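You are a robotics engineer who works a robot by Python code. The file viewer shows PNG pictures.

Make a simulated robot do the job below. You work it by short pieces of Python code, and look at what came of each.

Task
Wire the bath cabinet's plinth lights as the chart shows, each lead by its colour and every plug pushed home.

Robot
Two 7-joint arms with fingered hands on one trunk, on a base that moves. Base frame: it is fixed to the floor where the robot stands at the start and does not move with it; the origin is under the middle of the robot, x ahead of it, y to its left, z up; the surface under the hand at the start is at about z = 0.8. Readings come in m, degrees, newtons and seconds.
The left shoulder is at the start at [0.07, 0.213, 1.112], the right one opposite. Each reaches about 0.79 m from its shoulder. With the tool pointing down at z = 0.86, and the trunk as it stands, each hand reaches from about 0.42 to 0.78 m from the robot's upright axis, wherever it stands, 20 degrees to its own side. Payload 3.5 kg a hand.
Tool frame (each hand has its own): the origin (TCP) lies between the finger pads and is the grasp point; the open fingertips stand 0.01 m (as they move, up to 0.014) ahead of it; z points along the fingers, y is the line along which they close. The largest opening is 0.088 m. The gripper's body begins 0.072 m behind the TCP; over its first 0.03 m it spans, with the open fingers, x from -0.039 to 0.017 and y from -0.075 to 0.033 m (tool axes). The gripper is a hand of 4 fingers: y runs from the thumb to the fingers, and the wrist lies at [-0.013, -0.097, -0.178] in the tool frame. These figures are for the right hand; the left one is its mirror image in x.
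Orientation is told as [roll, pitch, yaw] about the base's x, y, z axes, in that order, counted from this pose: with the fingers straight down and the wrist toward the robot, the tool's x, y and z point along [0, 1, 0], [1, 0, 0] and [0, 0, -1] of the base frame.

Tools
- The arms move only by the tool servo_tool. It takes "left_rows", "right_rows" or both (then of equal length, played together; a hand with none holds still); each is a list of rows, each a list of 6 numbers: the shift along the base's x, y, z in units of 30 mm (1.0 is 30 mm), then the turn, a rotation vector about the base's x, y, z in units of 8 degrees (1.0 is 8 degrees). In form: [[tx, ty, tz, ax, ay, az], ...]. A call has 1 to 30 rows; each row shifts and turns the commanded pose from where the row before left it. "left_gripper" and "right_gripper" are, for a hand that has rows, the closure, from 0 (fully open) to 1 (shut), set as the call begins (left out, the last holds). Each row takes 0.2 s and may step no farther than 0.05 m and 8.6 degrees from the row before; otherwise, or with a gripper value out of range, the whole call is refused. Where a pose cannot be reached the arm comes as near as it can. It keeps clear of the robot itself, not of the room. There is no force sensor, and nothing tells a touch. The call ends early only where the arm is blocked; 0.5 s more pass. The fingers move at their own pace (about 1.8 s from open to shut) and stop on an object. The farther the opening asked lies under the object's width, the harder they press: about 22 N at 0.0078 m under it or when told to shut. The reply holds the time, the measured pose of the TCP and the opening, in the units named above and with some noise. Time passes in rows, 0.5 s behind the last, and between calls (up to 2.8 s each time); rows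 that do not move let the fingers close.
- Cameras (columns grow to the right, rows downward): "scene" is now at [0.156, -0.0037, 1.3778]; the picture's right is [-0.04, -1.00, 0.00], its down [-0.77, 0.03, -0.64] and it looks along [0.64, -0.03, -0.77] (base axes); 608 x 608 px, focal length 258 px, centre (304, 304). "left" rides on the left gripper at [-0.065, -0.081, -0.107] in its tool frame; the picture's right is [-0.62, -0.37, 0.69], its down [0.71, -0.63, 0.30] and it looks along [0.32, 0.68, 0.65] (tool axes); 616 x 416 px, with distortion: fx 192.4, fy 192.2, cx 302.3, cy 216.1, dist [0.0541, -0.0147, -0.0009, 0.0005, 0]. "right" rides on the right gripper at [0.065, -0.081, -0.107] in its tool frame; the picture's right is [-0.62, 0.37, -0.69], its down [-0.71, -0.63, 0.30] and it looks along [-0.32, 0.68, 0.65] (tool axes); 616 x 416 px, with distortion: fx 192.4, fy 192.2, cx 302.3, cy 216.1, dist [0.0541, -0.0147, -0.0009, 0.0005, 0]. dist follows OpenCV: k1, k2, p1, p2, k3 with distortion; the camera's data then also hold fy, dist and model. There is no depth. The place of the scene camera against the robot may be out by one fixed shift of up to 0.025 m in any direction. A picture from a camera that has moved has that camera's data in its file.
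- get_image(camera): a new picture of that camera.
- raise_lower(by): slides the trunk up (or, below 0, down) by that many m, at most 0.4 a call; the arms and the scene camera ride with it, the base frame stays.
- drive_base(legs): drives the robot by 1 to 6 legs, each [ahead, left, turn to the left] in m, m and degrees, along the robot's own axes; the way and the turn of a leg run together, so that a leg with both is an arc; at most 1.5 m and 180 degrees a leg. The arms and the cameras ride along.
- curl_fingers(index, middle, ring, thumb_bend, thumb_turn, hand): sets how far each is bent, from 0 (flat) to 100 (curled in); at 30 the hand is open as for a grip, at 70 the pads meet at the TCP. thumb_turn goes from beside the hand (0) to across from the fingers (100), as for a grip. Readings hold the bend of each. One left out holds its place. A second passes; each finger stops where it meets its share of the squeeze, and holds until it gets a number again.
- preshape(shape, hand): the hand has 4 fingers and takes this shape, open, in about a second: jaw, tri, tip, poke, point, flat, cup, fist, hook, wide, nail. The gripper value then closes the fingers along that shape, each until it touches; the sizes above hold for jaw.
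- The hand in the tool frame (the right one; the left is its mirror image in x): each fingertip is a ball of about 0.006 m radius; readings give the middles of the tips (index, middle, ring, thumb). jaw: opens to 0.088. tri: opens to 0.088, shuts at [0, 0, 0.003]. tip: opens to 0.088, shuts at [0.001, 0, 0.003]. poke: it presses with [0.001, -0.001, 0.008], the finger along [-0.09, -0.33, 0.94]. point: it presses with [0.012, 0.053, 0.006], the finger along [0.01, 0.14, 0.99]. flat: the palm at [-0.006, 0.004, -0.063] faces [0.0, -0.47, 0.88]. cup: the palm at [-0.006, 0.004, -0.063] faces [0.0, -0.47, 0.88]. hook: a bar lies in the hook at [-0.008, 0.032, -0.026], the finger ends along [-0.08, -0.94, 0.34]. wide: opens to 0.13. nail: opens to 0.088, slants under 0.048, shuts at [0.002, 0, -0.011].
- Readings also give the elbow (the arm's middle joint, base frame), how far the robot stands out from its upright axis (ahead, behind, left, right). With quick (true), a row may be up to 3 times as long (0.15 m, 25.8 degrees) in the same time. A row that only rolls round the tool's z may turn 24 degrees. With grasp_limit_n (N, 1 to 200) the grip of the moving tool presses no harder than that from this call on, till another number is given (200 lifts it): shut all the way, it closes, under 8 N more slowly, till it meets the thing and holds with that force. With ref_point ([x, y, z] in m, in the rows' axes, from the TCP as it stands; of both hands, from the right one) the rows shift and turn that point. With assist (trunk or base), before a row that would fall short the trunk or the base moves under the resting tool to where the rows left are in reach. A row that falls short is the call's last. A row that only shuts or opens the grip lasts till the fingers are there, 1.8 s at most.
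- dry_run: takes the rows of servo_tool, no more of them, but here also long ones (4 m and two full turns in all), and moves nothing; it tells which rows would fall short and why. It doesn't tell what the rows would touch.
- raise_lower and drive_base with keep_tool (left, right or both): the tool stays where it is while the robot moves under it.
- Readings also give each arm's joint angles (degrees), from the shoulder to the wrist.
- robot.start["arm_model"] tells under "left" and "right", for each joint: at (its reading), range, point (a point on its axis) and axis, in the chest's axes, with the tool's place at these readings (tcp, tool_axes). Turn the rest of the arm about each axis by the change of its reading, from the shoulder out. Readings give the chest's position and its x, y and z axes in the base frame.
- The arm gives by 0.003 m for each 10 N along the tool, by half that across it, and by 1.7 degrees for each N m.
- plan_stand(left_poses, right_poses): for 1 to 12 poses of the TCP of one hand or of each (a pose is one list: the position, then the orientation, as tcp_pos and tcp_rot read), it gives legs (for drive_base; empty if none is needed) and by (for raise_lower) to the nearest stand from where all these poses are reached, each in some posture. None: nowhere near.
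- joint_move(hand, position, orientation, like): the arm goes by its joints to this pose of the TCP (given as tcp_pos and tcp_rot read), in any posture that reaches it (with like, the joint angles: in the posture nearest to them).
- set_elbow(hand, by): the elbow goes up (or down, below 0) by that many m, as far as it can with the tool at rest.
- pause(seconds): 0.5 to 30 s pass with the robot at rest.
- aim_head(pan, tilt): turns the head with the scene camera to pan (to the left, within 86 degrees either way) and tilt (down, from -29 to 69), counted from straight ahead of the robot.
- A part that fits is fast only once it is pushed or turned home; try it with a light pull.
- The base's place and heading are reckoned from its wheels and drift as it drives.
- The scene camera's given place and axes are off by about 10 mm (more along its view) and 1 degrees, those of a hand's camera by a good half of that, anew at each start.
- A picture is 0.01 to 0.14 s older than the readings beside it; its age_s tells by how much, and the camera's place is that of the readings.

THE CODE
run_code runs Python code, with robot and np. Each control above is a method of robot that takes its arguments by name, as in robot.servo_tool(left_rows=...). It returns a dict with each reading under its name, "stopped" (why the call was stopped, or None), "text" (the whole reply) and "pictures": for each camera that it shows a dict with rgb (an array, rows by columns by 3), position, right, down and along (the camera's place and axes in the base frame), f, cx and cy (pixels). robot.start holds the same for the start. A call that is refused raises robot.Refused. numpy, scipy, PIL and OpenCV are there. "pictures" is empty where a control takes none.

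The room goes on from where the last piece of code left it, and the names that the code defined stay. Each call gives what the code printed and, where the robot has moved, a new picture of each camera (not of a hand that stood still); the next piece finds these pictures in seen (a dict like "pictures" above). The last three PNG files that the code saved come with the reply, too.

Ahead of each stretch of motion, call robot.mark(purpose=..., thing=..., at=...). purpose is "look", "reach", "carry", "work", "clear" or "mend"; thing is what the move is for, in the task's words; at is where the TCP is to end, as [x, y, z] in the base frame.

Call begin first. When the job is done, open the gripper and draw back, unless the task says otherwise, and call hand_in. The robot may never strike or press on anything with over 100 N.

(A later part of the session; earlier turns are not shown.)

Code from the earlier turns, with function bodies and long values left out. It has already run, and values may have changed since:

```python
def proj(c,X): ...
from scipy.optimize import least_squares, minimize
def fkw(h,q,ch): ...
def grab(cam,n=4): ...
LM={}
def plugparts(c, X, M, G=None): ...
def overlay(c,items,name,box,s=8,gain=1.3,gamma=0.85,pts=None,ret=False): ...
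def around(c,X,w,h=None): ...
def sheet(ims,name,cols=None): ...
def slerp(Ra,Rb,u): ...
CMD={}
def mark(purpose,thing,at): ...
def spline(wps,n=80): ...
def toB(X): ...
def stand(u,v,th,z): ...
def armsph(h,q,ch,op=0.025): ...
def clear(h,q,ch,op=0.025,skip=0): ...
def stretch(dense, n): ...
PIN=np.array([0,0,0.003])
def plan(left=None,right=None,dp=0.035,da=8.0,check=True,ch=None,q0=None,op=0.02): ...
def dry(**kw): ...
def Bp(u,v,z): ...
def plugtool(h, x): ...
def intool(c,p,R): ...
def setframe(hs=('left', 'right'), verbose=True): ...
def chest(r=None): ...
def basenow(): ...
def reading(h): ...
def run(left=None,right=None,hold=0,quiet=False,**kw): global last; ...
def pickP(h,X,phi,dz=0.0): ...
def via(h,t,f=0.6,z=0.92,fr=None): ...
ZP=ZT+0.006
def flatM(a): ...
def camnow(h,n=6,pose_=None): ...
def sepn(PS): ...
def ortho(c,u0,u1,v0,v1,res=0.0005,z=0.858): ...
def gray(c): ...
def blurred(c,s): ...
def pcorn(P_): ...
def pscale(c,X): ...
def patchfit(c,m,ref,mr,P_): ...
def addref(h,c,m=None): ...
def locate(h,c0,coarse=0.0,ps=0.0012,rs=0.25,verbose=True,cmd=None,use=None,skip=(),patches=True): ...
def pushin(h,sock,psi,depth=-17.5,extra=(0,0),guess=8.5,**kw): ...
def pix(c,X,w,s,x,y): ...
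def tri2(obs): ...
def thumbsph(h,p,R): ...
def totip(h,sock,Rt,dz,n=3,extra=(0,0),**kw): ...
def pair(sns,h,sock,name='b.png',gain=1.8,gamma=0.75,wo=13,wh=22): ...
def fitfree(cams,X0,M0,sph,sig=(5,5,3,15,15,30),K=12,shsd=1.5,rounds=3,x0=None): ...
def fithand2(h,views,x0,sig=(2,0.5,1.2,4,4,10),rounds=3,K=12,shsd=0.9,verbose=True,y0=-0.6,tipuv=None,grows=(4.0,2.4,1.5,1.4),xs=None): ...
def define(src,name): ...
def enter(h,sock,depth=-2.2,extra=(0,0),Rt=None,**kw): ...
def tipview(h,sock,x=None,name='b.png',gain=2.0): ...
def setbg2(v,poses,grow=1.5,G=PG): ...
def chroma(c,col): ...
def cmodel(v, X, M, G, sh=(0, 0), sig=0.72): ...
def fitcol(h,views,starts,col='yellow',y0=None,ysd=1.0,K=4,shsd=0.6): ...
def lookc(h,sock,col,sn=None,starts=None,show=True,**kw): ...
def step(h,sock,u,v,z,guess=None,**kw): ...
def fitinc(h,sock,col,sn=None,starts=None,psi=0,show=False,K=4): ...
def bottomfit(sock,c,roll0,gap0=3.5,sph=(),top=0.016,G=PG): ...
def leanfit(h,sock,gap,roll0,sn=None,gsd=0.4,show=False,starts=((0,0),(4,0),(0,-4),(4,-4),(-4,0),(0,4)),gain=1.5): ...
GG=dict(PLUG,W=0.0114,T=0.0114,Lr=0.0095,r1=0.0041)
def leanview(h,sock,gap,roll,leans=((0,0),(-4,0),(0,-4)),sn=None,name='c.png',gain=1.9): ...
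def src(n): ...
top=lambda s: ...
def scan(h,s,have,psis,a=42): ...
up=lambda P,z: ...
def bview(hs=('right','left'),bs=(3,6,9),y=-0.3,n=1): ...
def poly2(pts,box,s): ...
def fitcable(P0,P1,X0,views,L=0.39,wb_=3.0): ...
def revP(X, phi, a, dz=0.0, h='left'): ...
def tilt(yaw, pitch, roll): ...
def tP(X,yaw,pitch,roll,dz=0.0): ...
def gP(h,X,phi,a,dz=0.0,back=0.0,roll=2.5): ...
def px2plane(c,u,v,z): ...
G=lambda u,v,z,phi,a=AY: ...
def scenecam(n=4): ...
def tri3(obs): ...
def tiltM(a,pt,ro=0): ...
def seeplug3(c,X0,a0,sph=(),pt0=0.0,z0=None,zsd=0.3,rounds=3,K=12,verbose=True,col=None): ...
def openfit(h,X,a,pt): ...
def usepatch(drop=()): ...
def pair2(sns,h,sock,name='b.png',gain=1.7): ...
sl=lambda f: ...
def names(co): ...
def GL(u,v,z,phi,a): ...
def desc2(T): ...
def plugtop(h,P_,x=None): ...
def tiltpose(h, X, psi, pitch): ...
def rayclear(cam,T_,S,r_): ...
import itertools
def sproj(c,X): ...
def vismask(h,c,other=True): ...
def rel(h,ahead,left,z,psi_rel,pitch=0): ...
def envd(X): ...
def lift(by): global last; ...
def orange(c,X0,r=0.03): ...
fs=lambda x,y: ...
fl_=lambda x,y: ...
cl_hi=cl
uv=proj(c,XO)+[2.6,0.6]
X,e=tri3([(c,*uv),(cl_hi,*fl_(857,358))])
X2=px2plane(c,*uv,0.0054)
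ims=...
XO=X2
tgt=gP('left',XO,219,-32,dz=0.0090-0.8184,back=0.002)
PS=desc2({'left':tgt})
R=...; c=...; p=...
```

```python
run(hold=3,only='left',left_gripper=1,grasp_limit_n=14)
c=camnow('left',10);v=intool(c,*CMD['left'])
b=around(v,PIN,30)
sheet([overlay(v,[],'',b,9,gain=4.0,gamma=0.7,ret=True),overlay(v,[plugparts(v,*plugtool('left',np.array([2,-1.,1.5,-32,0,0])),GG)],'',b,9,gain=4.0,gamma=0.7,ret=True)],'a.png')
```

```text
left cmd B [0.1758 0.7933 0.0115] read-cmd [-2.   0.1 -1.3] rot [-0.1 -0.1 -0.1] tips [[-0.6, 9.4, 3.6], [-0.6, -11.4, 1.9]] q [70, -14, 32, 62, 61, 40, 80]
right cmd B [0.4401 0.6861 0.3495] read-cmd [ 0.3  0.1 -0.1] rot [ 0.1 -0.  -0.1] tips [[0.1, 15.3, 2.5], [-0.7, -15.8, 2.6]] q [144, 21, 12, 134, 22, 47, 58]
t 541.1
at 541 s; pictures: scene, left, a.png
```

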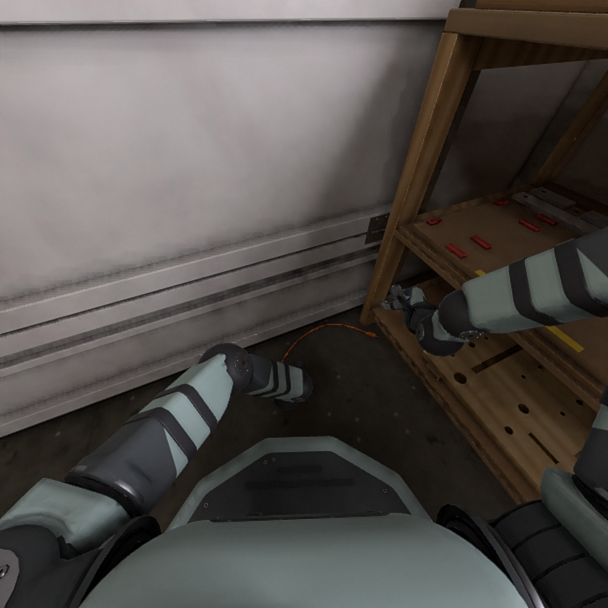

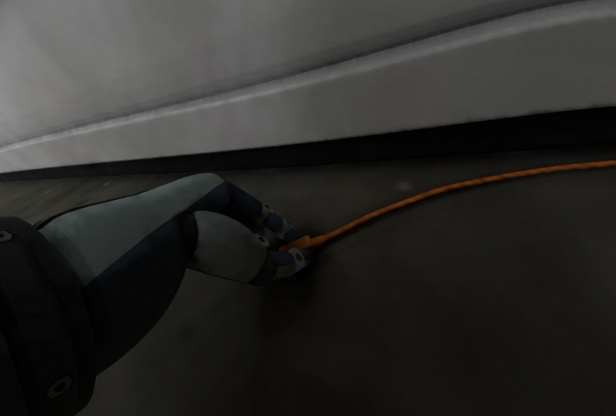

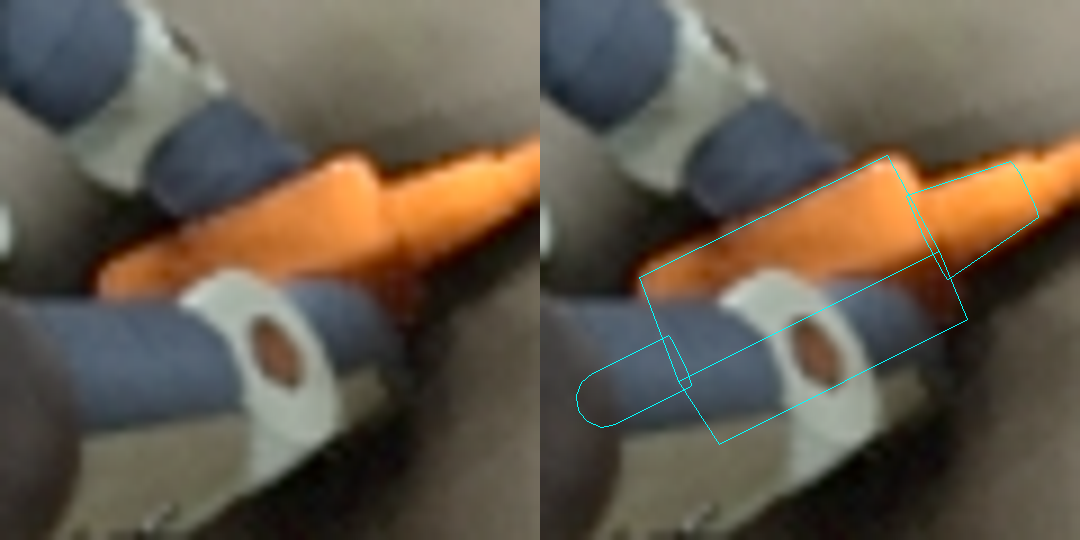

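```python
b0=basenow();a_=np.radians(b0[2]);relB=lambda ah,lf:(b0[0]+ah*np.cos(a_)-lf*np.sin(a_),b0[1]+ah*np.sin(a_)+lf*np.cos(a_))
pe=relB(0.455,0.09);print(np.round(pe,3))
W=[GL(0.176,0.790,0.035,218,-32),GL(0.176,0.780,0.14,205,-32),GL(0.17,0.765,0.32,182,-34),GL(0.155,0.75,0.50,166,-38),GL(*pe,0.69,b0[2]+92,-44)]
PS=plan(left=W,op=0.012,dp=0.03)
print(np.round(plan.Q['left'][::3]).astype(int));dry(**PS)
qs={h:plan.Q[h][-1] for h in plan.Q}
S0=(0.20,0.14,0.0,1.096);bb=(b0[0],b0[1],b0[2],1.096)
ride(S0,qs,b0=bb,n=16)
```

```text
[0.136 0.742]
left rows 24 ikerr [0.    0.003] clear (0.027, 'floor', 7, 1) end (0.086, 'lwall', 8) q [166, 43, 58, 104, 41, -30, 11] min [70, -15, 31, 61, 38, -30, 11] max [166, 46, 58, 133, 67, 47, 86]
left cables (0.933, 'yR', 11, 17)
mutual (0.168, 10)
[[ 70 -15  31  61  60  39  79]
 [ 84 -10  36  85  67  43  86]
 [102  -3  39 108  64  46  81]
 [119   9  42 124  52  46  62]
 [134  24  45 132  41  35  39]
 [146  38  48 132  38  18  24]
 [156  44  52 127  38  -1  18]
 [163  46  56 116  40 -18  14]
 [166  43  58 104  41 -30  11]]
every row is in reach
 ride left (0.089, 'lwall', 8, np.float64(0.0)) (0.403, 'D', 0) end B [0.651 0.232 1.272]
 ride right (0.061, 'stand', 0, np.float64(0.38)) (0.232, 'B', 0) end B [ 0.715 -0.074  0.932]
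at 541 s; pictures: scene
```

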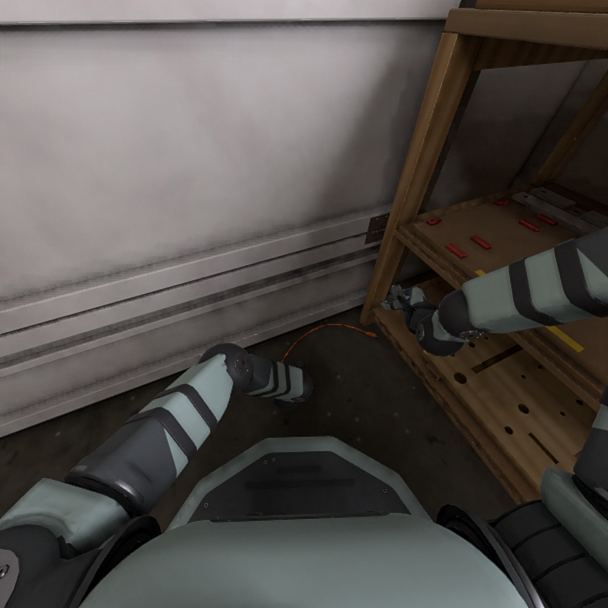

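```python
ch=chest();lw=[float((envd(X)['lwall']-r_).min()) for X,r_ in (armsph('left',q,ch,0.012) for q in plan.Q['left'])];print(np.round(lw,3))
if min(lw)>0.03:
    mark('mend','orange lead',W[-1][0])
    run(**PS,only='left')
    c=camnow('left',2);v=intool(c,*CMD['left']);b=around(v,PIN,30)
    sheet([overlay(v,[],'',b,9,gain=2.0,gamma=0.7,ret=True),overlay(v,[plugparts(v,*plugtool('left',np.array([2,-1.,1.5,-32,0,0])),GG)],'',b,9,gain=2.0,gamma=0.7,ret=True)],'a.png')
```

```text
[0.067 0.069 0.072 0.074 0.075 0.075 0.076 0.076 0.077 0.078 0.079 0.08  0.081 0.082 0.083 0.083 0.084 0.084 0.084 0.085 0.085 0.085 0.086 0.086
 0.086]
left cmd B [0.1345 0.7431 0.6922] read-cmd [ 1.4  1.1 -0.4] rot [-0.1  0.1  0.3] tips [[-0.8, 9.2, 2.9], [-1.5, -11.3, 2.5]] q [158, 45, 72, 102, 53, -28, 7]
right cmd B [0.4401 0.6861 0.3495] read-cmd [-0.1  0.2  0.1] rot [ 0.  -0.  -0.1] tips [[0.1, 15.3, 2.5], [-0.7, -15.8, 2.6]] q [144, 21, 12, 134, 22, 47, 58]
t 546.3
at 549 s; pictures: scene, left, a.png
```

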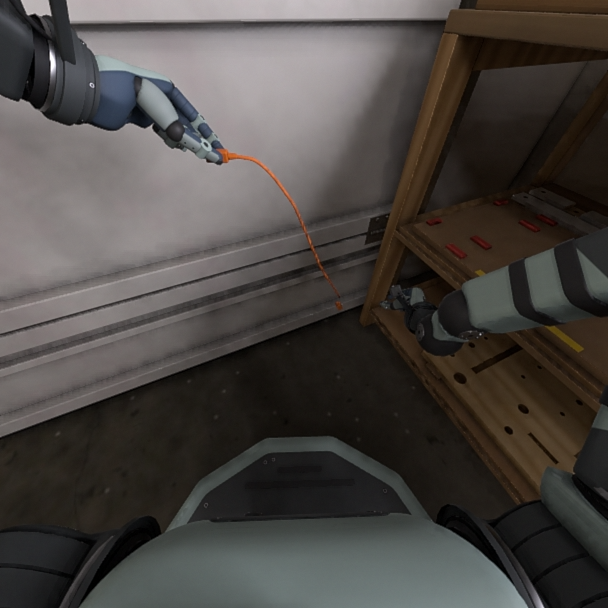

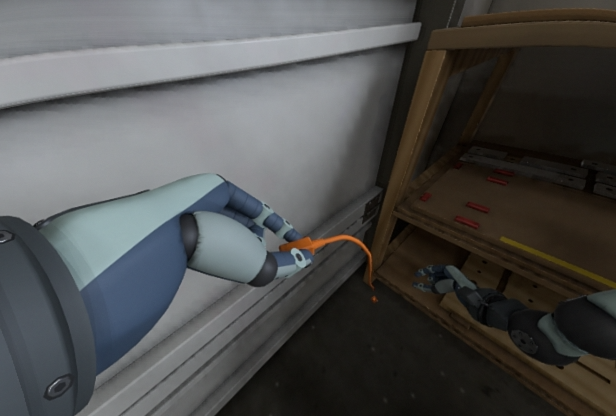

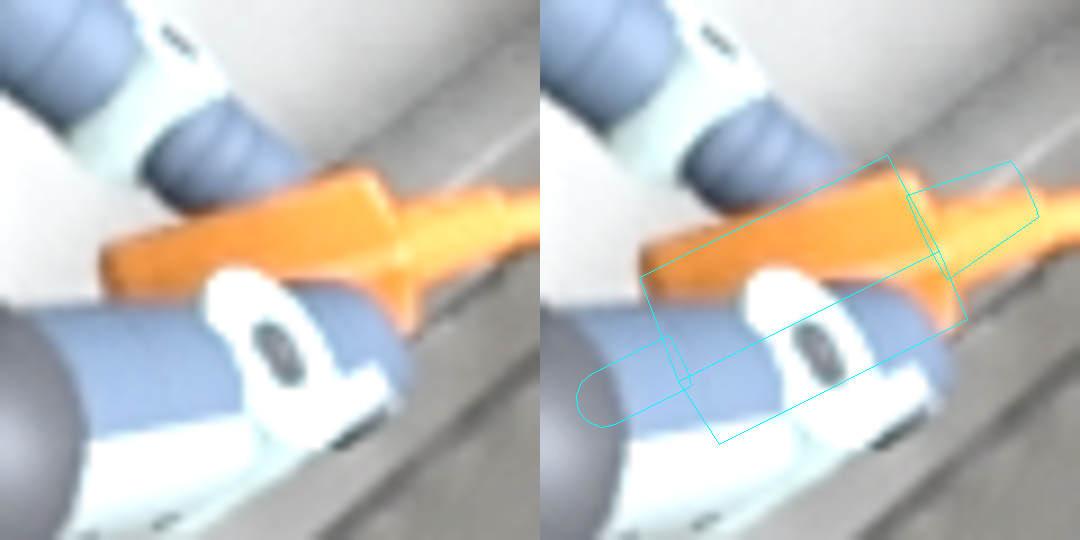

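```python
mark('mend','orange lead',CMD['left'][0]+[0,0,0.58])
r=lift(0.4)
if not r['stopped']: r=lift(0.18)
c=camnow('left',2);v=intool(c,*CMD['left']);b=around(v,PIN,30)
sheet([overlay(v,[],'',b,9,gain=1.5,gamma=0.7,ret=True),overlay(v,[plugparts(v,*plugtool('left',np.array([2,-1.,1.5,-48,0,0])),GG)],'',b,9,gain=1.5,gamma=0.7,ret=True)],'a.png')
print(last['left_fingertips']);ride(S0,n=16)
```

```text
lift 0.4 t 555.2 None [ 0.041  0.289 66.939  0.916] [array([0.135, 0.745, 1.091]), array([0.44 , 0.686, 0.749])] [158.0, 45.6, 71.8, 102.4, 52.7, -27.6, 7.4] [143.8, 21.1, 12.0, 133.7, 22.1, 46.9, 58.2] [0.0011, 0.0024, 1.0] [-0.48, 0.36]
lift 0.18 t 559.9 None [ 0.041  0.289 66.939  1.096] [array([0.136, 0.745, 1.271]), array([0.439, 0.687, 0.928])] [158.1, 45.5, 71.6, 102.5, 52.5, -27.5, 7.6] [143.8, 21.2, 12.3, 133.8, 22.6, 46.9, 58.5] [0.0012, 0.0025, 1.0] [-0.66, 0.18]
[[-0.0008, 0.0092, 0.0029], [0.0069, -0.0018, -0.0494], [0.0213, -0.0031, -0.0543], [-0.001, -0.0108, 0.0035]]
 ride left (0.092, 'lwall', 8, np.float64(0.0)) (0.405, 'D', 0) end B [0.649 0.23  1.273]
 ride right (0.061, 'stand', 0, np.float64(0.38)) (0.233, 'B', 0) end B [ 0.715 -0.074  0.931]
at 563 s; pictures: scene, right, left, a.png
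```

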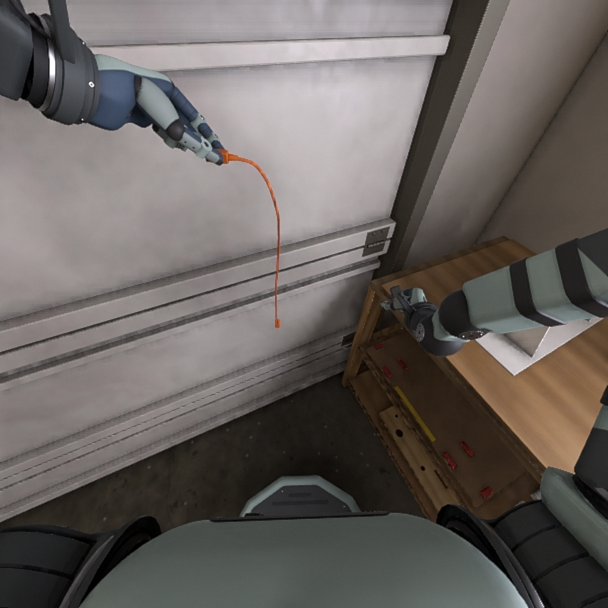

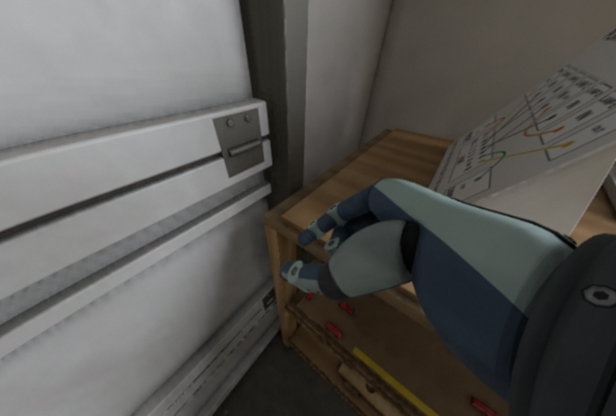

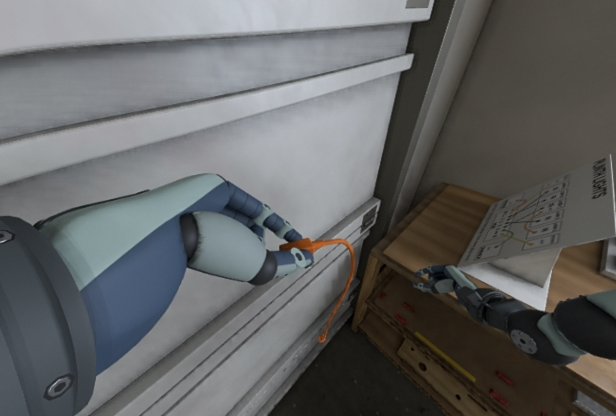

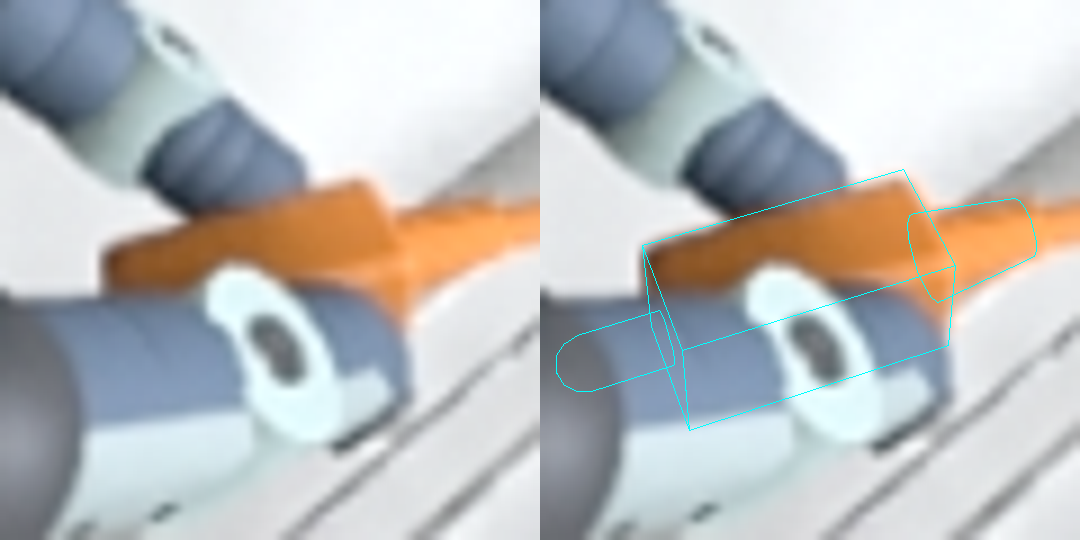

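```python
def legs_to(goals,b0=None):
    b=np.array((b0 or basenow())[:3],float);L=[]
    for g in goals:
        dth=g[2]-b[2];a=np.radians(b[2]+dth/2);d=np.array(g[:2])-b[:2]
        lg=np.array([d[0]*np.cos(a)+d[1]*np.sin(a),-d[0]*np.sin(a)+d[1]*np.cos(a)])/np.sinc(dth/360);L.append([float(lg[0]),float(lg[1]),float(dth)]);b=np.array(g[:3],float)
    return L
def arcpath(L,b0=None,n=12):
    b=np.array((b0 or basenow())[:3],float);out=[b.copy()]
    for lg in L:
        for i in range(n):
            a=np.radians(b[2]+lg[2]/n/2);b=b+[(lg[0]*np.cos(a)-lg[1]*np.sin(a))/n,(lg[0]*np.sin(a)+lg[1]*np.cos(a))/n,lg[2]/n];out.append(b.copy())
    return np.array(out)
def ride2(L,qs=None):
    qs=qs or {h:np.array(last[h+'_joint angles']) for h in('left','right')};A=arcpath(L);z=basenow()[3]
    for h in qs:
        print(h,min(clear(h,qs[h],stand(*b,z))+(i,) for i,b in enumerate(A)),min(cabclear(h,*fkw(h,qs[h],stand(*b,z))[:2],0.026) for b in A))
    print('max u',A[:,0].max().round(3),'end',A[-1].round(3))
def drivelegs(L):
    global last
    r=robot.drive_base(legs=L);last=r
    for h in CMD: CMD[h]=reading(h)
    print('t',r['time'],r['stopped'],np.round(basenow(),3),[toB(CMD[h][0]).round(3) for h in CMD]);return r
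S0=(0.20,0.145,0.0,1.096)
ride2(legs_to([S0]))
L=legs_to([(0.06,0.20,34),S0]);print(np.round(L,3));ride2(L)
L1=legs_to([(0.15,0.145,0)]);ride2(L1)
```

```text
left (0.092, 'lwall', 8, 0) (0.406, 'D', 0)
right (0.038, 'stand', 2, 4) (0.22, 'Ci', 2)
max u 0.2 end [0.2   0.145 0.   ]
[[ -0.057  -0.072 -32.939]
 [  0.12   -0.095 -34.   ]]
left (0.092, 'lwall', 8, 0) (0.406, 'D', 0)
right (0.084, 'chart', 4, 5) (0.238, 'B', 0)
max u 0.2 end [ 0.2    0.145 -0.   ]
left (0.092, 'lwall', 8, 0) (0.446, 'D', 0)
right (0.055, 'chart', 2, 3) (0.259, 'D', 0)
max u 0.15 end [0.15  0.145 0.   ]
at 563 s; pictures: none, as the robot has not moved
```

```python
mark('mend','orange lead',Bp(0.649,0.235,1.273))
r=drivelegs(L)
```

```text
t 567.3 None [0.207 0.151 1.339 1.098] [array([0.658, 0.251, 1.271]), array([ 0.729, -0.052,  0.928])]
at 569 s; pictures: scene, right, left
```

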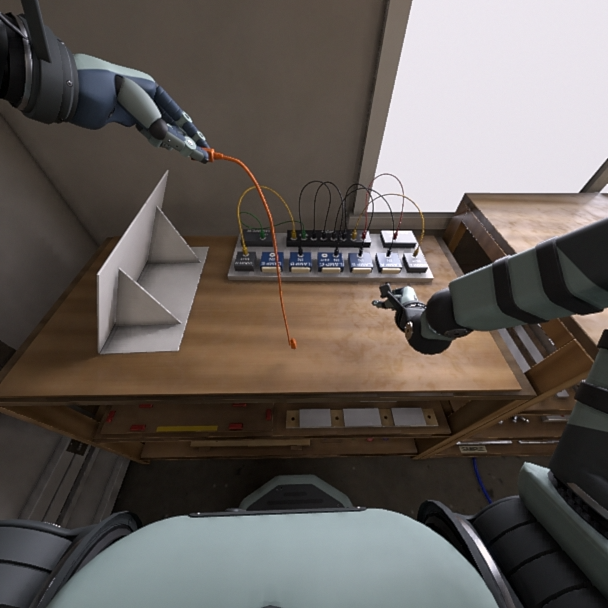

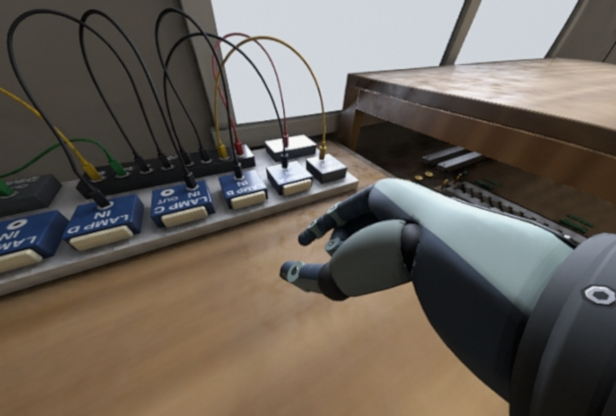

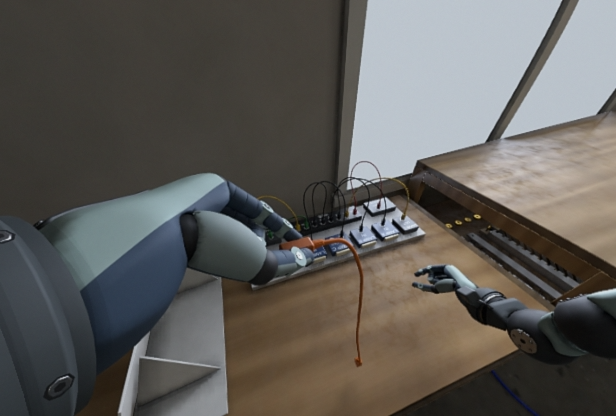

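```python
s_=locate('right',grab('right',4),0.016,ps=0.008,rs=0.9)
if len(s_['rings'])>=3:
    CMD['right']=(s_['p'],s_['R']);s_=locate('right',grab('right',4),0.003);CMD['right']=(s_['p'],s_['R']);setframe(('right',));CMD['left']=reading('left')
print(toB(CMD['left'][0]).round(3),basenow())
sc=scenecam(1);cl=camnow('left',1)
sheet([overlay(sc,[],'',(200,220,460,380),4,gain=1.1,ret=True,pts=[proj(sc,LM[k]) for k in('DOORL','A','B','Co','D','E','DOORR','h3','DRIVER','DIMMER')]),overlay(cl,[],'',(270,220,430,380),4,gain=1.1,ret=True)],'a.png')
```

```text
right loc d [2.3 6.9 0.9] [0.03 0.02 0.3 ] sd [1.26 0.88 1.36] E Co et dt cot cit cin-1 cin+1 dn-1 dn+1 en-1 rms 0.04
right loc d [ 0. -0.  0.] [0.01 0.01 0.  ] sd [0.75 0.55 0.75] E Co et dt cot cit cin-1 cin+1 dn-1 dn+1 en-1 rms 0.04
frame yaw -1.24 off at hands [[-5.6, -14.6, -0.5]] base [0.208 0.155 1.637 1.098]
[0.659 0.258 1.272] (0.20793113653094855, 0.1548308440824979, 1.6374890266424917, 1.0975)
at 580 s; pictures: none, as the robot has not moved
```

```python
X,e=tri3([(sc,293,343),(cl,358,362)]);print('free plug',toB(X).round(3),e)
PRw=tiltpose('right',Bp(0.745,-0.255,0.925),22,0)
W1=[GL(.668,.14,1.266,92,-46),GL(.68,-.04,1.250,90,-48)]
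PS1=plan(left=W1,right=[PRw],op=0.015,dp=0.025)
qs={h:plan.Q[h][-1] for h in plan.Q};dry(**PS1)
W2=[GL(.686,-.025,1.205,90,-47),GL(.687,.055,1.148,90,-46),GL(.687,.188,1.035,90,-43),GL(.687,.293,.905,90,-40),GL(.687,.326,.85,90,-38),GL(.687,.340,.828,90,-37)]
PS2=plan(left=tuple([W1[-1]]+W2),op=0.012,dp=0.03,q0=qs)
X,r_=armsph('left',plan.Q['left'][-1],chest(),0.03);D=envd(X);print({k:round(float((D[k]-r_).min()),3) for k in D})
```

```text
free plug [0.639 0.162 0.879] [[-1.3, 0.8], [0.9, -1.6]]
left rows 13 ikerr [0. 0.] clear (0.264, 'lwall', 17, 1) end (0.288, 'chart', 15) q [146, 0, 79, 78, 42, -14, 28] min [146, 0, 71, 78, 42, -27, 7] max [158, 45, 79, 102, 52, -14, 28]
right rows 13 ikerr [0.    0.001] clear (0.103, 'nbr', 9, 13) end (0.103, 'nbr', 9) q [154, 40, -13, 121, 12, 38, 41] min [143, 21, -13, 121, 12, 38, 41] max [154, 40, 12, 133, 22, 47, 58]
left cables (0.356, 'B', 0, 13)
right cables (0.224, 'yL', 0, 10)
mutual (0.202, 13)
every row is in reach
left rows 21 ikerr [0.    0.001] clear (0.014, 'table', 7, 21) end (0.014, 'table', 7) q [108, 65, 42, 118, 6, 11, -41] min [108, 0, 42, 78, 6, -14, -41] max [146, 65, 79, 127, 42, 14, 29]
left cables (0.256, 'yR', 4, 19)
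mutual (0.192, 2)
{'table': 0.008, 'board': 0.185, 'mods': 0.202, 'chart': 0.052, 'stand': 0.035, 'nbr': 0.743, 'back': 0.442, 'lwall': 0.189, 'floor': 0.822}
at 584 s; pictures: scene
```

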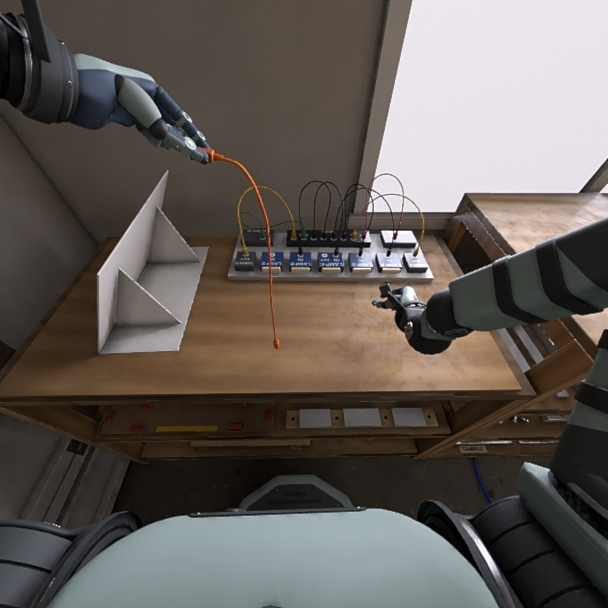

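```python
mark('carry','orange lead',W1[-1][0])
run(**PS1)
```

```text
left cmd B [ 0.6799 -0.0378  1.252 ] read-cmd [-0.9 -1.5  1.2] rot [0.  0.2 0.1] tips [[-0.5, 9.4, 3.9], [-2.0, -9.5, 2.2]] q [147, 0, 78, 78, 42, -14, 28]
right cmd B [ 0.7419 -0.2556  0.9334] read-cmd [-0.6  1.6 -0.5] rot [-0.2 -0.1 -0. ] tips [[0.1, 15.3, 2.5], [-0.7, -15.8, 2.6]] q [155, 40, -13, 122, 12, 38, 41]
t 588.4
at 590 s; pictures: scene, right, left
```

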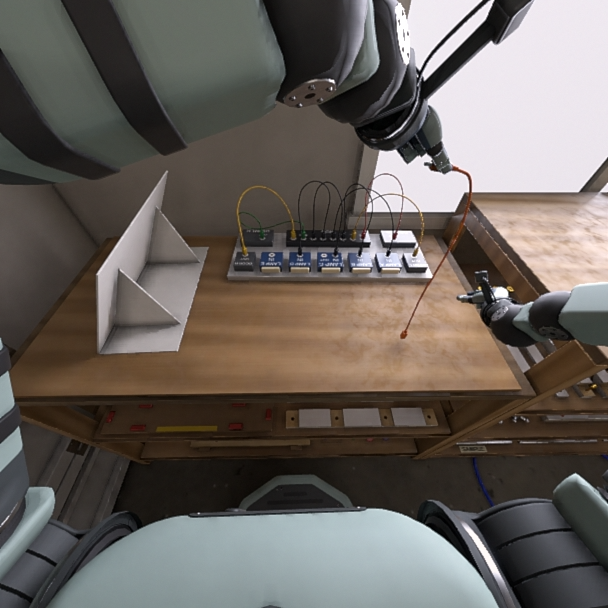

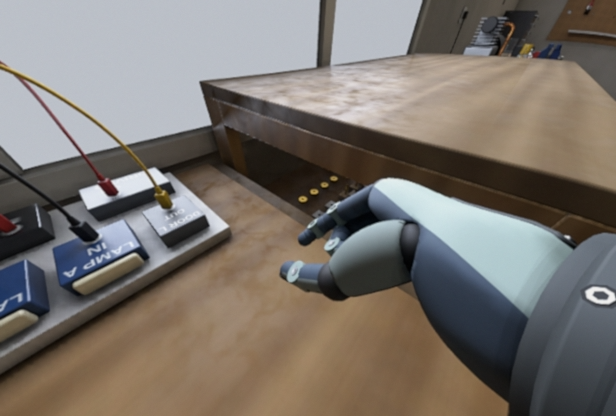

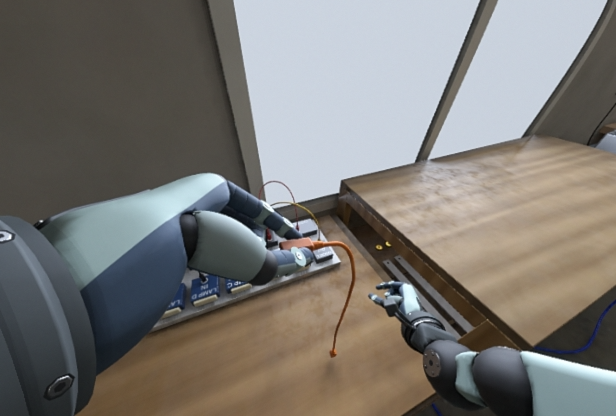

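```python
sc=scenecam(1);cl=camnow('left',1)
X,e=tri3([(sc,403,335),(cl,332,354)]);print('free plug',toB(X).round(3),e)
W2=[GL(.685,-.035,1.208,90,-47),GL(.687,.045,1.150,90,-46),GL(.687,.183,1.035,90,-43),GL(.687,.291,.905,90,-40),GL(.687,.325,.85,90,-38),GL(.687,.340,.828,90,-37)]
PS2=plan(left=W2,op=0.012,dp=0.03)
if dry(**PS2):
    mark('carry','orange lead',W2[-1][0])
    run(**PS2,only='left')
```

```text
free plug [ 0.689 -0.118  0.842] [[-0.2, -0.1], [0.2, 0.0]]
left rows 21 ikerr [0.    0.001] clear (0.014, 'table', 7, 21) end (0.014, 'table', 7) q [108, 64, 42, 117, 5, 11, -41] min [108, 1, 42, 78, 5, -14, -41] max [146, 64, 78, 126, 42, 14, 29]
left cables (0.255, 'yR', 4, 19)
mutual (0.185, 2)
every row is in reach
left cmd B [0.6869 0.3418 0.8304] read-cmd [-0.8  1.3 -1.1] rot [-0.   0.2  0. ] tips [[-1.7, 9.7, 4.0], [-0.8, -11.8, 1.8]] q [110, 64, 40, 118, 5, 11, -40]
right cmd B [ 0.7419 -0.2556  0.9334] read-cmd [-0.4  2.8 -0.6] rot [-0.2  0.  -0. ] tips [[0.1, 15.3, 2.5], [-0.7, -15.8, 2.6]] q [155, 40, -13, 122, 12, 38, 41]
t 600.5
at 601 s; pictures: scene, left
```

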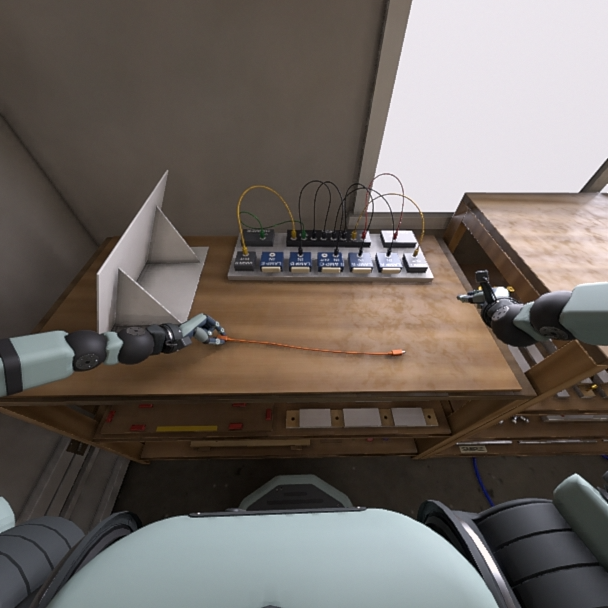

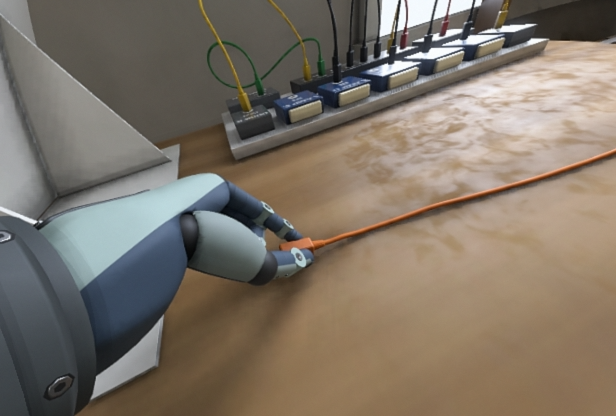

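```python
sc=scenecam(6)
overlay(sc,[],'a.png',(200,225,440,375),6,gain=1.1,pts=[proj(sc,LM[k]) for k in('DOORL','A','B','Co','D','E','DOORR','h3','DRIVER','DIMMER')])
overlay(sc,[],'b.png',(367,337,417,367),16,gain=1.1)
```

```text
at 601 s; pictures: a.png, b.png
```

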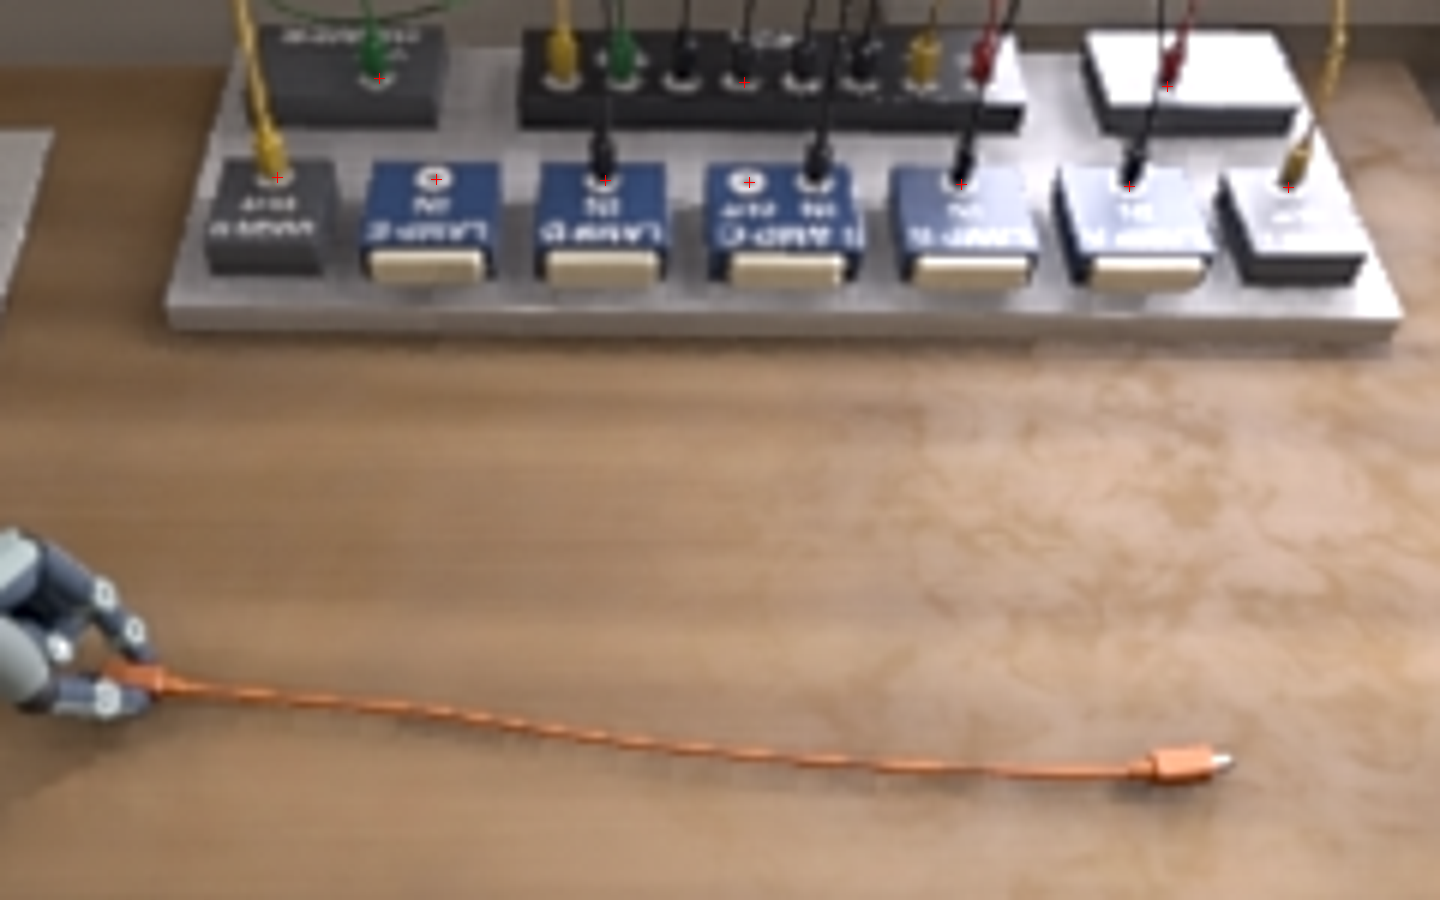

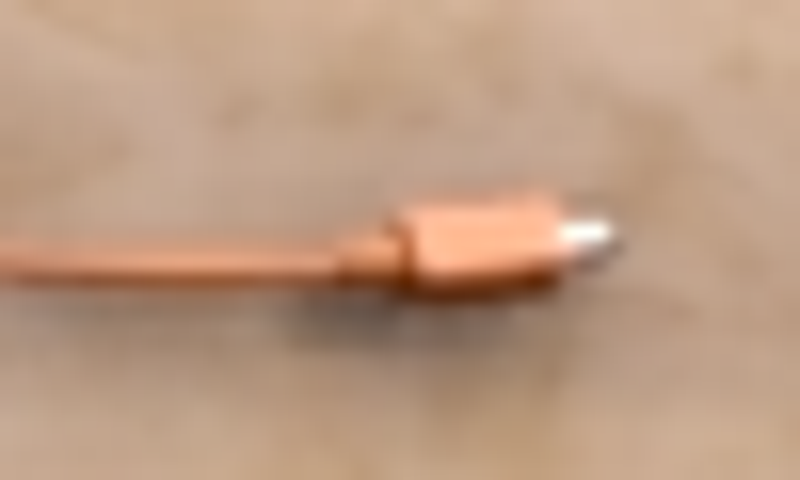

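```python
LM['oR']=px2plane(sc,396.6,352.0,ZP);d=toB(px2plane(sc,367+600/16,337+235/16,ZP)-px2plane(sc,367+360/16,337+260/16,ZP));aR=np.degrees(np.arctan2(d[1],d[0]))-6.4
LM['oL']=Bp(0.686,0.342,ZP);print(toB(LM['oR']),aR)
Pd=GL(.687,.340,.8235,90,-34)
WL=[GL(.687,.340,.838,90,-25),GL(.687,.340,.850,90,8),pickP('left',LM['oL'],84,0.022)]
tR=pickP('right',LM['oR'],aR,0.022)
WR=[via('right',tR,0.6,0.905,0.75),tR]
PS=plan(left=tuple(spline([Pd]+WL,100)),right=WR,op=0.02)
print(np.round(plan.Q['right'][::2]).astype(int))
PS['left']=[CMD['left']]+[Pd]*3+PS['left'][1:]
PS['right']=stretch(spline([CMD['right']]+WR,100),len(PS['left'])-1)
full={'left':PS['left']+[pickP('left',LM['oL'],84,0.0)],'right':PS['right']+[pickP('right',LM['oR'],aR,0.0)]}
dry(**full)
```

```text
[ 0.6535 -0.0988  0.8184] -89.5752199574554
left rows 15 ikerr [0.    0.002] clear (0.018, 'table', 7, 1) end (0.032, 'table', 3) q [116, -10, 40, 108, 81, 17, 10] min [110, -10, 40, 108, 7, 14, -40] max [124, 62, 44, 124, 81, 30, 10]
right rows 15 ikerr [0.    0.002] clear (0.032, 'table', 3, 15) end (0.032, 'table', 3) q [128, -18, 16, 132, 56, 29, 23] min [128, -18, -14, 121, 11, 29, 13] max [154, 40, 16, 133, 56, 37, 41]
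left cables (0.254, 'yR', 4, 8)
right cables (0.227, 'yL', 0, 1)
mutual (0.024, 15)
[[154  40 -13 121  11  37  41]
 [154  37 -14 121  11  36  32]
 [153  31 -13 123  12  35  23]
 [151  24 -11 125  15  35  17]
 [149  15  -8 128  20  35  13]
 [146   5  -3 131  27  34  14]
 [141  -8   3 133  36  32  17]
 [131 -18  12 133  50  30  23]]
every row is in reach
at 601 s; pictures: scene
```

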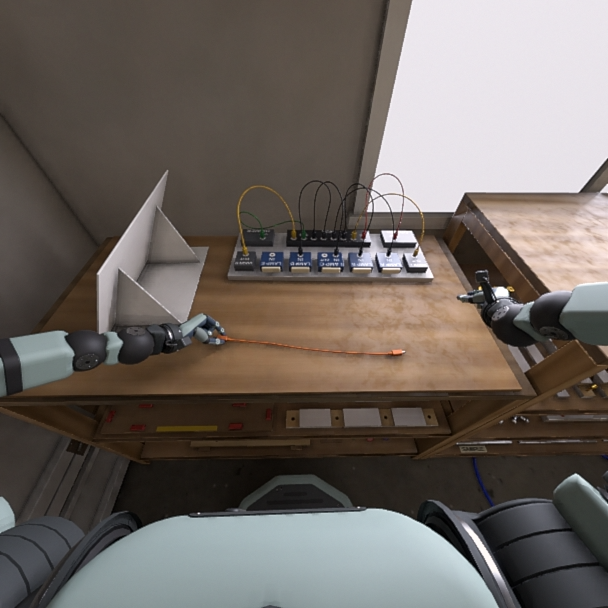

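```python
mark('carry','orange lead',Pd[0])
run(left=[CMD['left'],Pd],only='left',quiet=True)
PS['left']=PS['left'][1:];PS['right']=stretch(spline([CMD['right']]+WR,100),len(PS['left'])-1)
mark('reach','orange lead',WL[-1][0])
run(**PS,left_gripper=0.72,right_gripper=0.72)
ims=[];CH={}
for h,k,a in(('left','oL',84),('right','oR',aR)):
    p,R=reading(h);CMD[h]=(p,slerp(CMD[h][1],R,0.5));c=camnow(h,10);CH[h]=c;b=around(c,LM[k],30)
    ims+=[overlay(c,[],'',b,8,gain=1.4,gamma=0.7,ret=True),overlay(c,[plugparts(c,LM[k],flatM(a),GG)],'',b,8,gain=1.4,gamma=0.7,ret=True)]
sheet(ims,'a.png',2)
```

```text
t 601.4
left cmd B [0.686  0.335  0.8426] read-cmd [-2.  -0.6 -0.9] rot [ 0.  -0.  -0.2] tips [[0.0, 17.9, 4.2], [-0.4, -18.8, 2.1]] q [120, -15, 35, 111, 74, 14, 13]
right cmd B [ 0.6526 -0.0919  0.8426] read-cmd [ 0.5 -1.5 -0.6] rot [0.1 0.2 0.1] tips [[0.1, 18.6, 2.5], [0.4, -19.2, 2.8]] q [126, -13, 20, 132, 63, 30, 22]
t 605.3
at 605 s; pictures: scene, right, left, a.png
```

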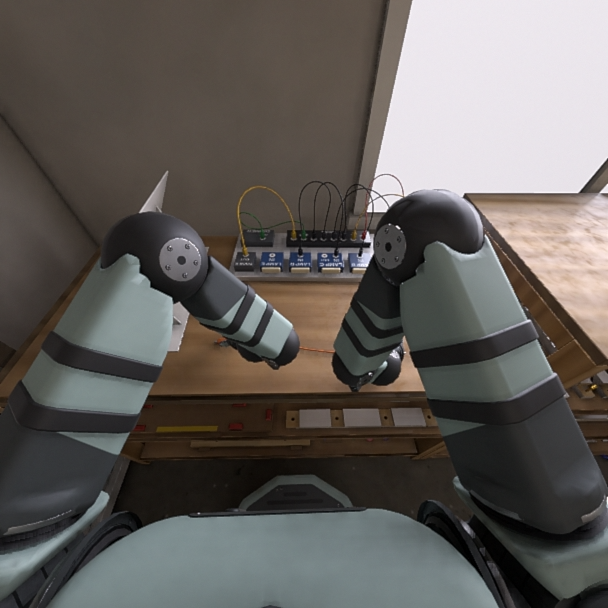

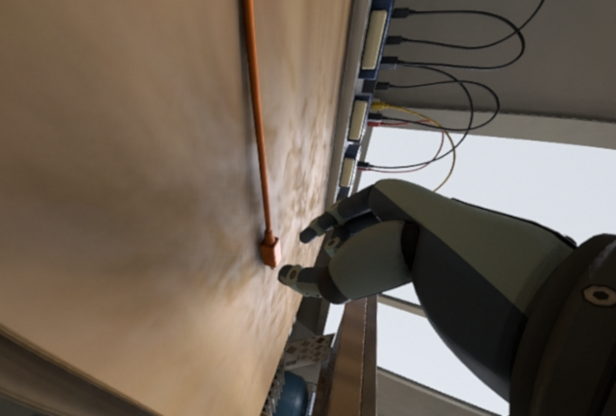

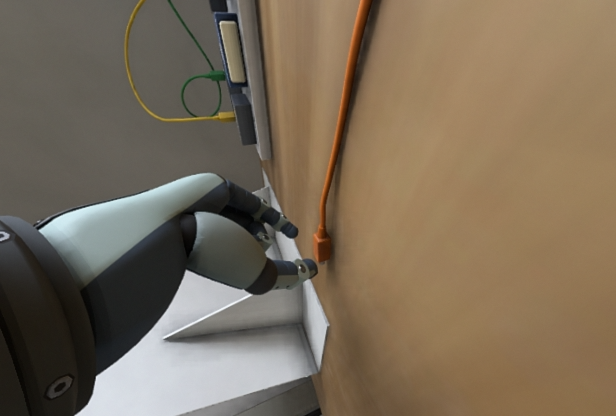

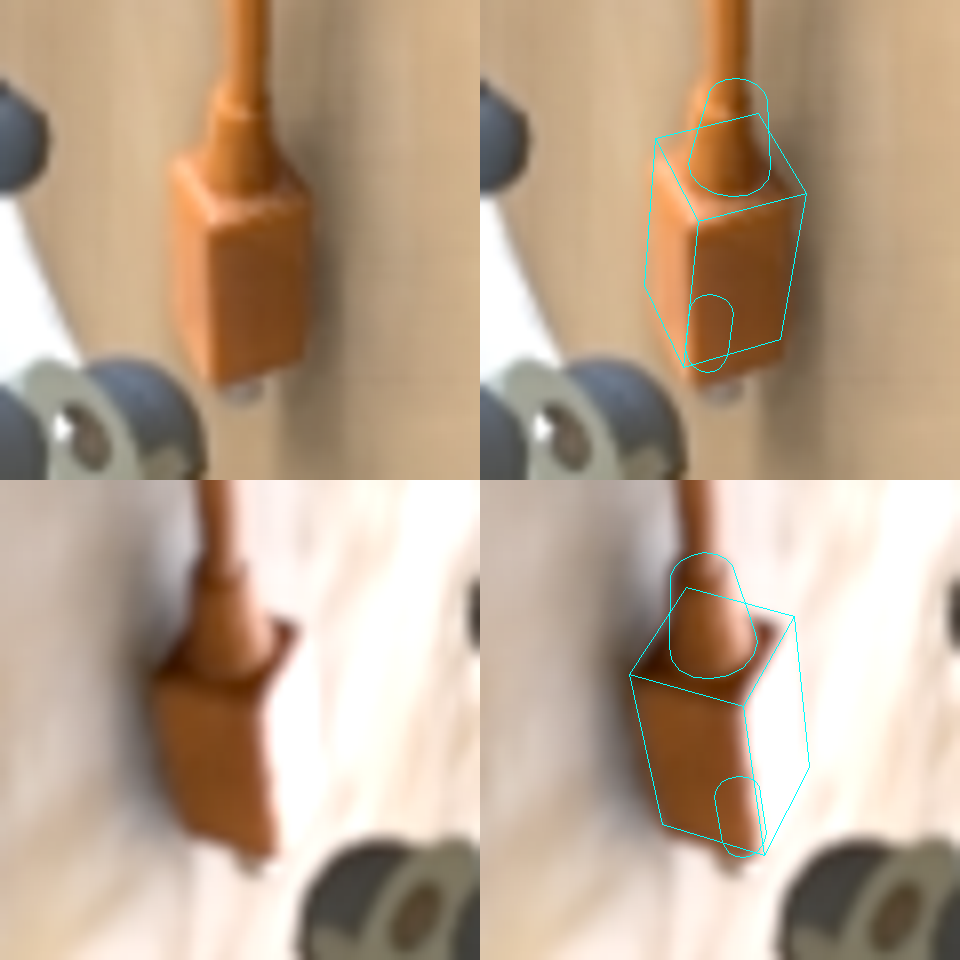

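```python
ims=[];F3={}
for h,k,a0s in(('left','oL',(84,92,98)),('right','oR',(-90,-95))):
    c=CH[h];res=[]
    for a0 in a0s:
        for pt in(0,-5,5):
            r_=seeplug3(c,LM[k],a0,pt0=pt,verbose=False);res.append(seeplug3(c,r_[0],r_[2][3],pt0=r_[2][4],verbose=False))
    res.sort(key=lambda r:r[3])
    for r_ in res[:4]: print(h,toB(r_[0]).round(4),r_[2].round(1),round(r_[3]))
    X,M,x,_=res[0];F3[h]=(X,M,x);b=around(c,X,26)
    ims+=[overlay(c,[],'',b,9,gain=1.3,gamma=0.7,ret=True),overlay(c,[plugparts(c,X,M,GG)],'',b,9,gain=1.3,gamma=0.7,ret=True)]
sheet(ims,'a.png',2)
```

```text
left [0.6853 0.3463 0.8189] [ 1.1  2.  -0.  97.4  3.4 -1.7] 1090
left [0.6853 0.3466 0.819 ] [ 1.2  2.1 -0.  98.5  4.  -2. ] 1148
left [0.6851 0.3466 0.819 ] [ 1.1  2.1 -0.  99.2  4.1 -2. ] 1155
left [0.6851 0.3467 0.8191] [ 1.4  2.2 -0.  99.7  4.8 -2.3] 1181
right [ 0.6524 -0.0985  0.8184] [  0.1  -0.1  -0.1 -95.6   1.5   0.9] 1192
right [ 0.6524 -0.0985  0.8184] [  0.1  -0.1  -0.1 -95.6   1.5   0.9] 1192
right [ 0.6524 -0.0985  0.8184] [  0.1  -0.1  -0.1 -95.6   1.5   0.9] 1192
right [ 0.6524 -0.0985  0.8184] [  0.1  -0.1  -0.1 -95.7   1.5   1. ] 1195
at 605 s; pictures: a.png
```

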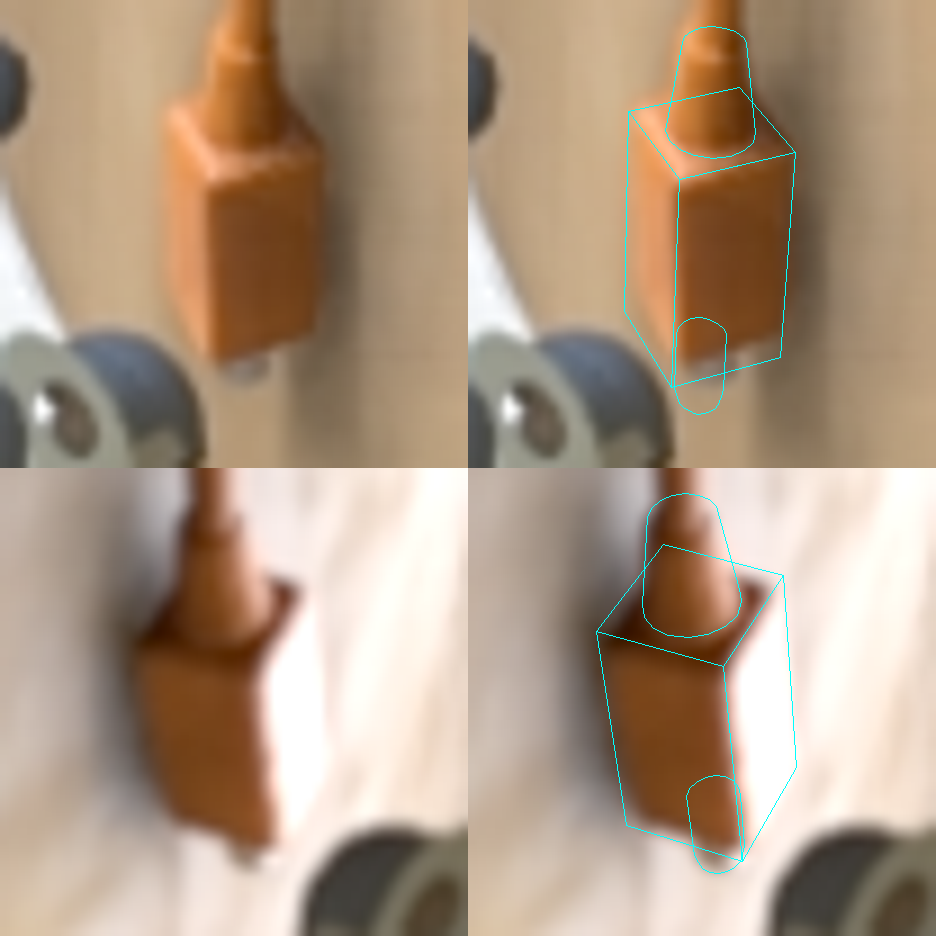

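```python
def cornerfit(h,c,box,s,obs,X0,a0):
    box=[int(round(b)) for b in box]
    uv=np.array([[box[0]+(x+.5)/s-.5,box[1]+(y+.5)/s-.5] for (x,y),_ in obs]);L_=np.array([l for _,l in obs])/1000
    def un(x): return np.r_[X0[:2]+x[:2]/1000,ZP+0.012*abs(np.sin(np.radians(x[3])))+x[5]/1000],tiltM(x[2],x[3],x[4])
    def f(x):
        X,M=un(x);return np.r_[((proj(c,X+L_@M.T)-uv)/0.4).ravel(),x[3]/4,x[4]/3,x[5]/0.4]
    r=least_squares(f,[0,0,a0,0,0,0]);X,M=un(r.x);print(h,toB(X).round(4),r.x.round(1),(r.fun[:-3]*0.4).round(1));return X,M,r.x
M=flatM(90);print(M.round(2))
for h in('left','right'):
    X,M,x=F3[h];c=CH[h];box=[int(round(b)) for b in around(c,X,26)]
    for l in itertools.product((-12,12),(-5,5),(-5,5)):
        u,v=proj(c,X+M@np.array(l)/1000);print(h,l,round((u-box[0]+.5)*9-.5),round((v-box[1]+.5)*9-.5))
```

```text
[[ 0. -1.  0.]
 [ 1.  0.  0.]
 [ 0.  0.  1.]]
left (-12, -5, -5) 268 92
left (-12, -5, 5) 170 114
left (-12, 5, -5) 317 150
left (-12, 5, 5) 215 174
left (12, -5, -5) 257 291
left (12, -5, 5) 166 315
left (12, 5, -5) 303 355
left (12, 5, 5) 208 381
right (-12, -5, -5) 141 160
right (-12, -5, 5) 251 190
right (-12, 5, -5) 199 83
right (-12, 5, 5) 305 111
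right (12, -5, -5) 170 354
right (12, -5, 5) 271 385
right (12, 5, -5) 222 275
right (12, 5, 5) 319 303
at 605 s; pictures: none, as the robot has not moved
```

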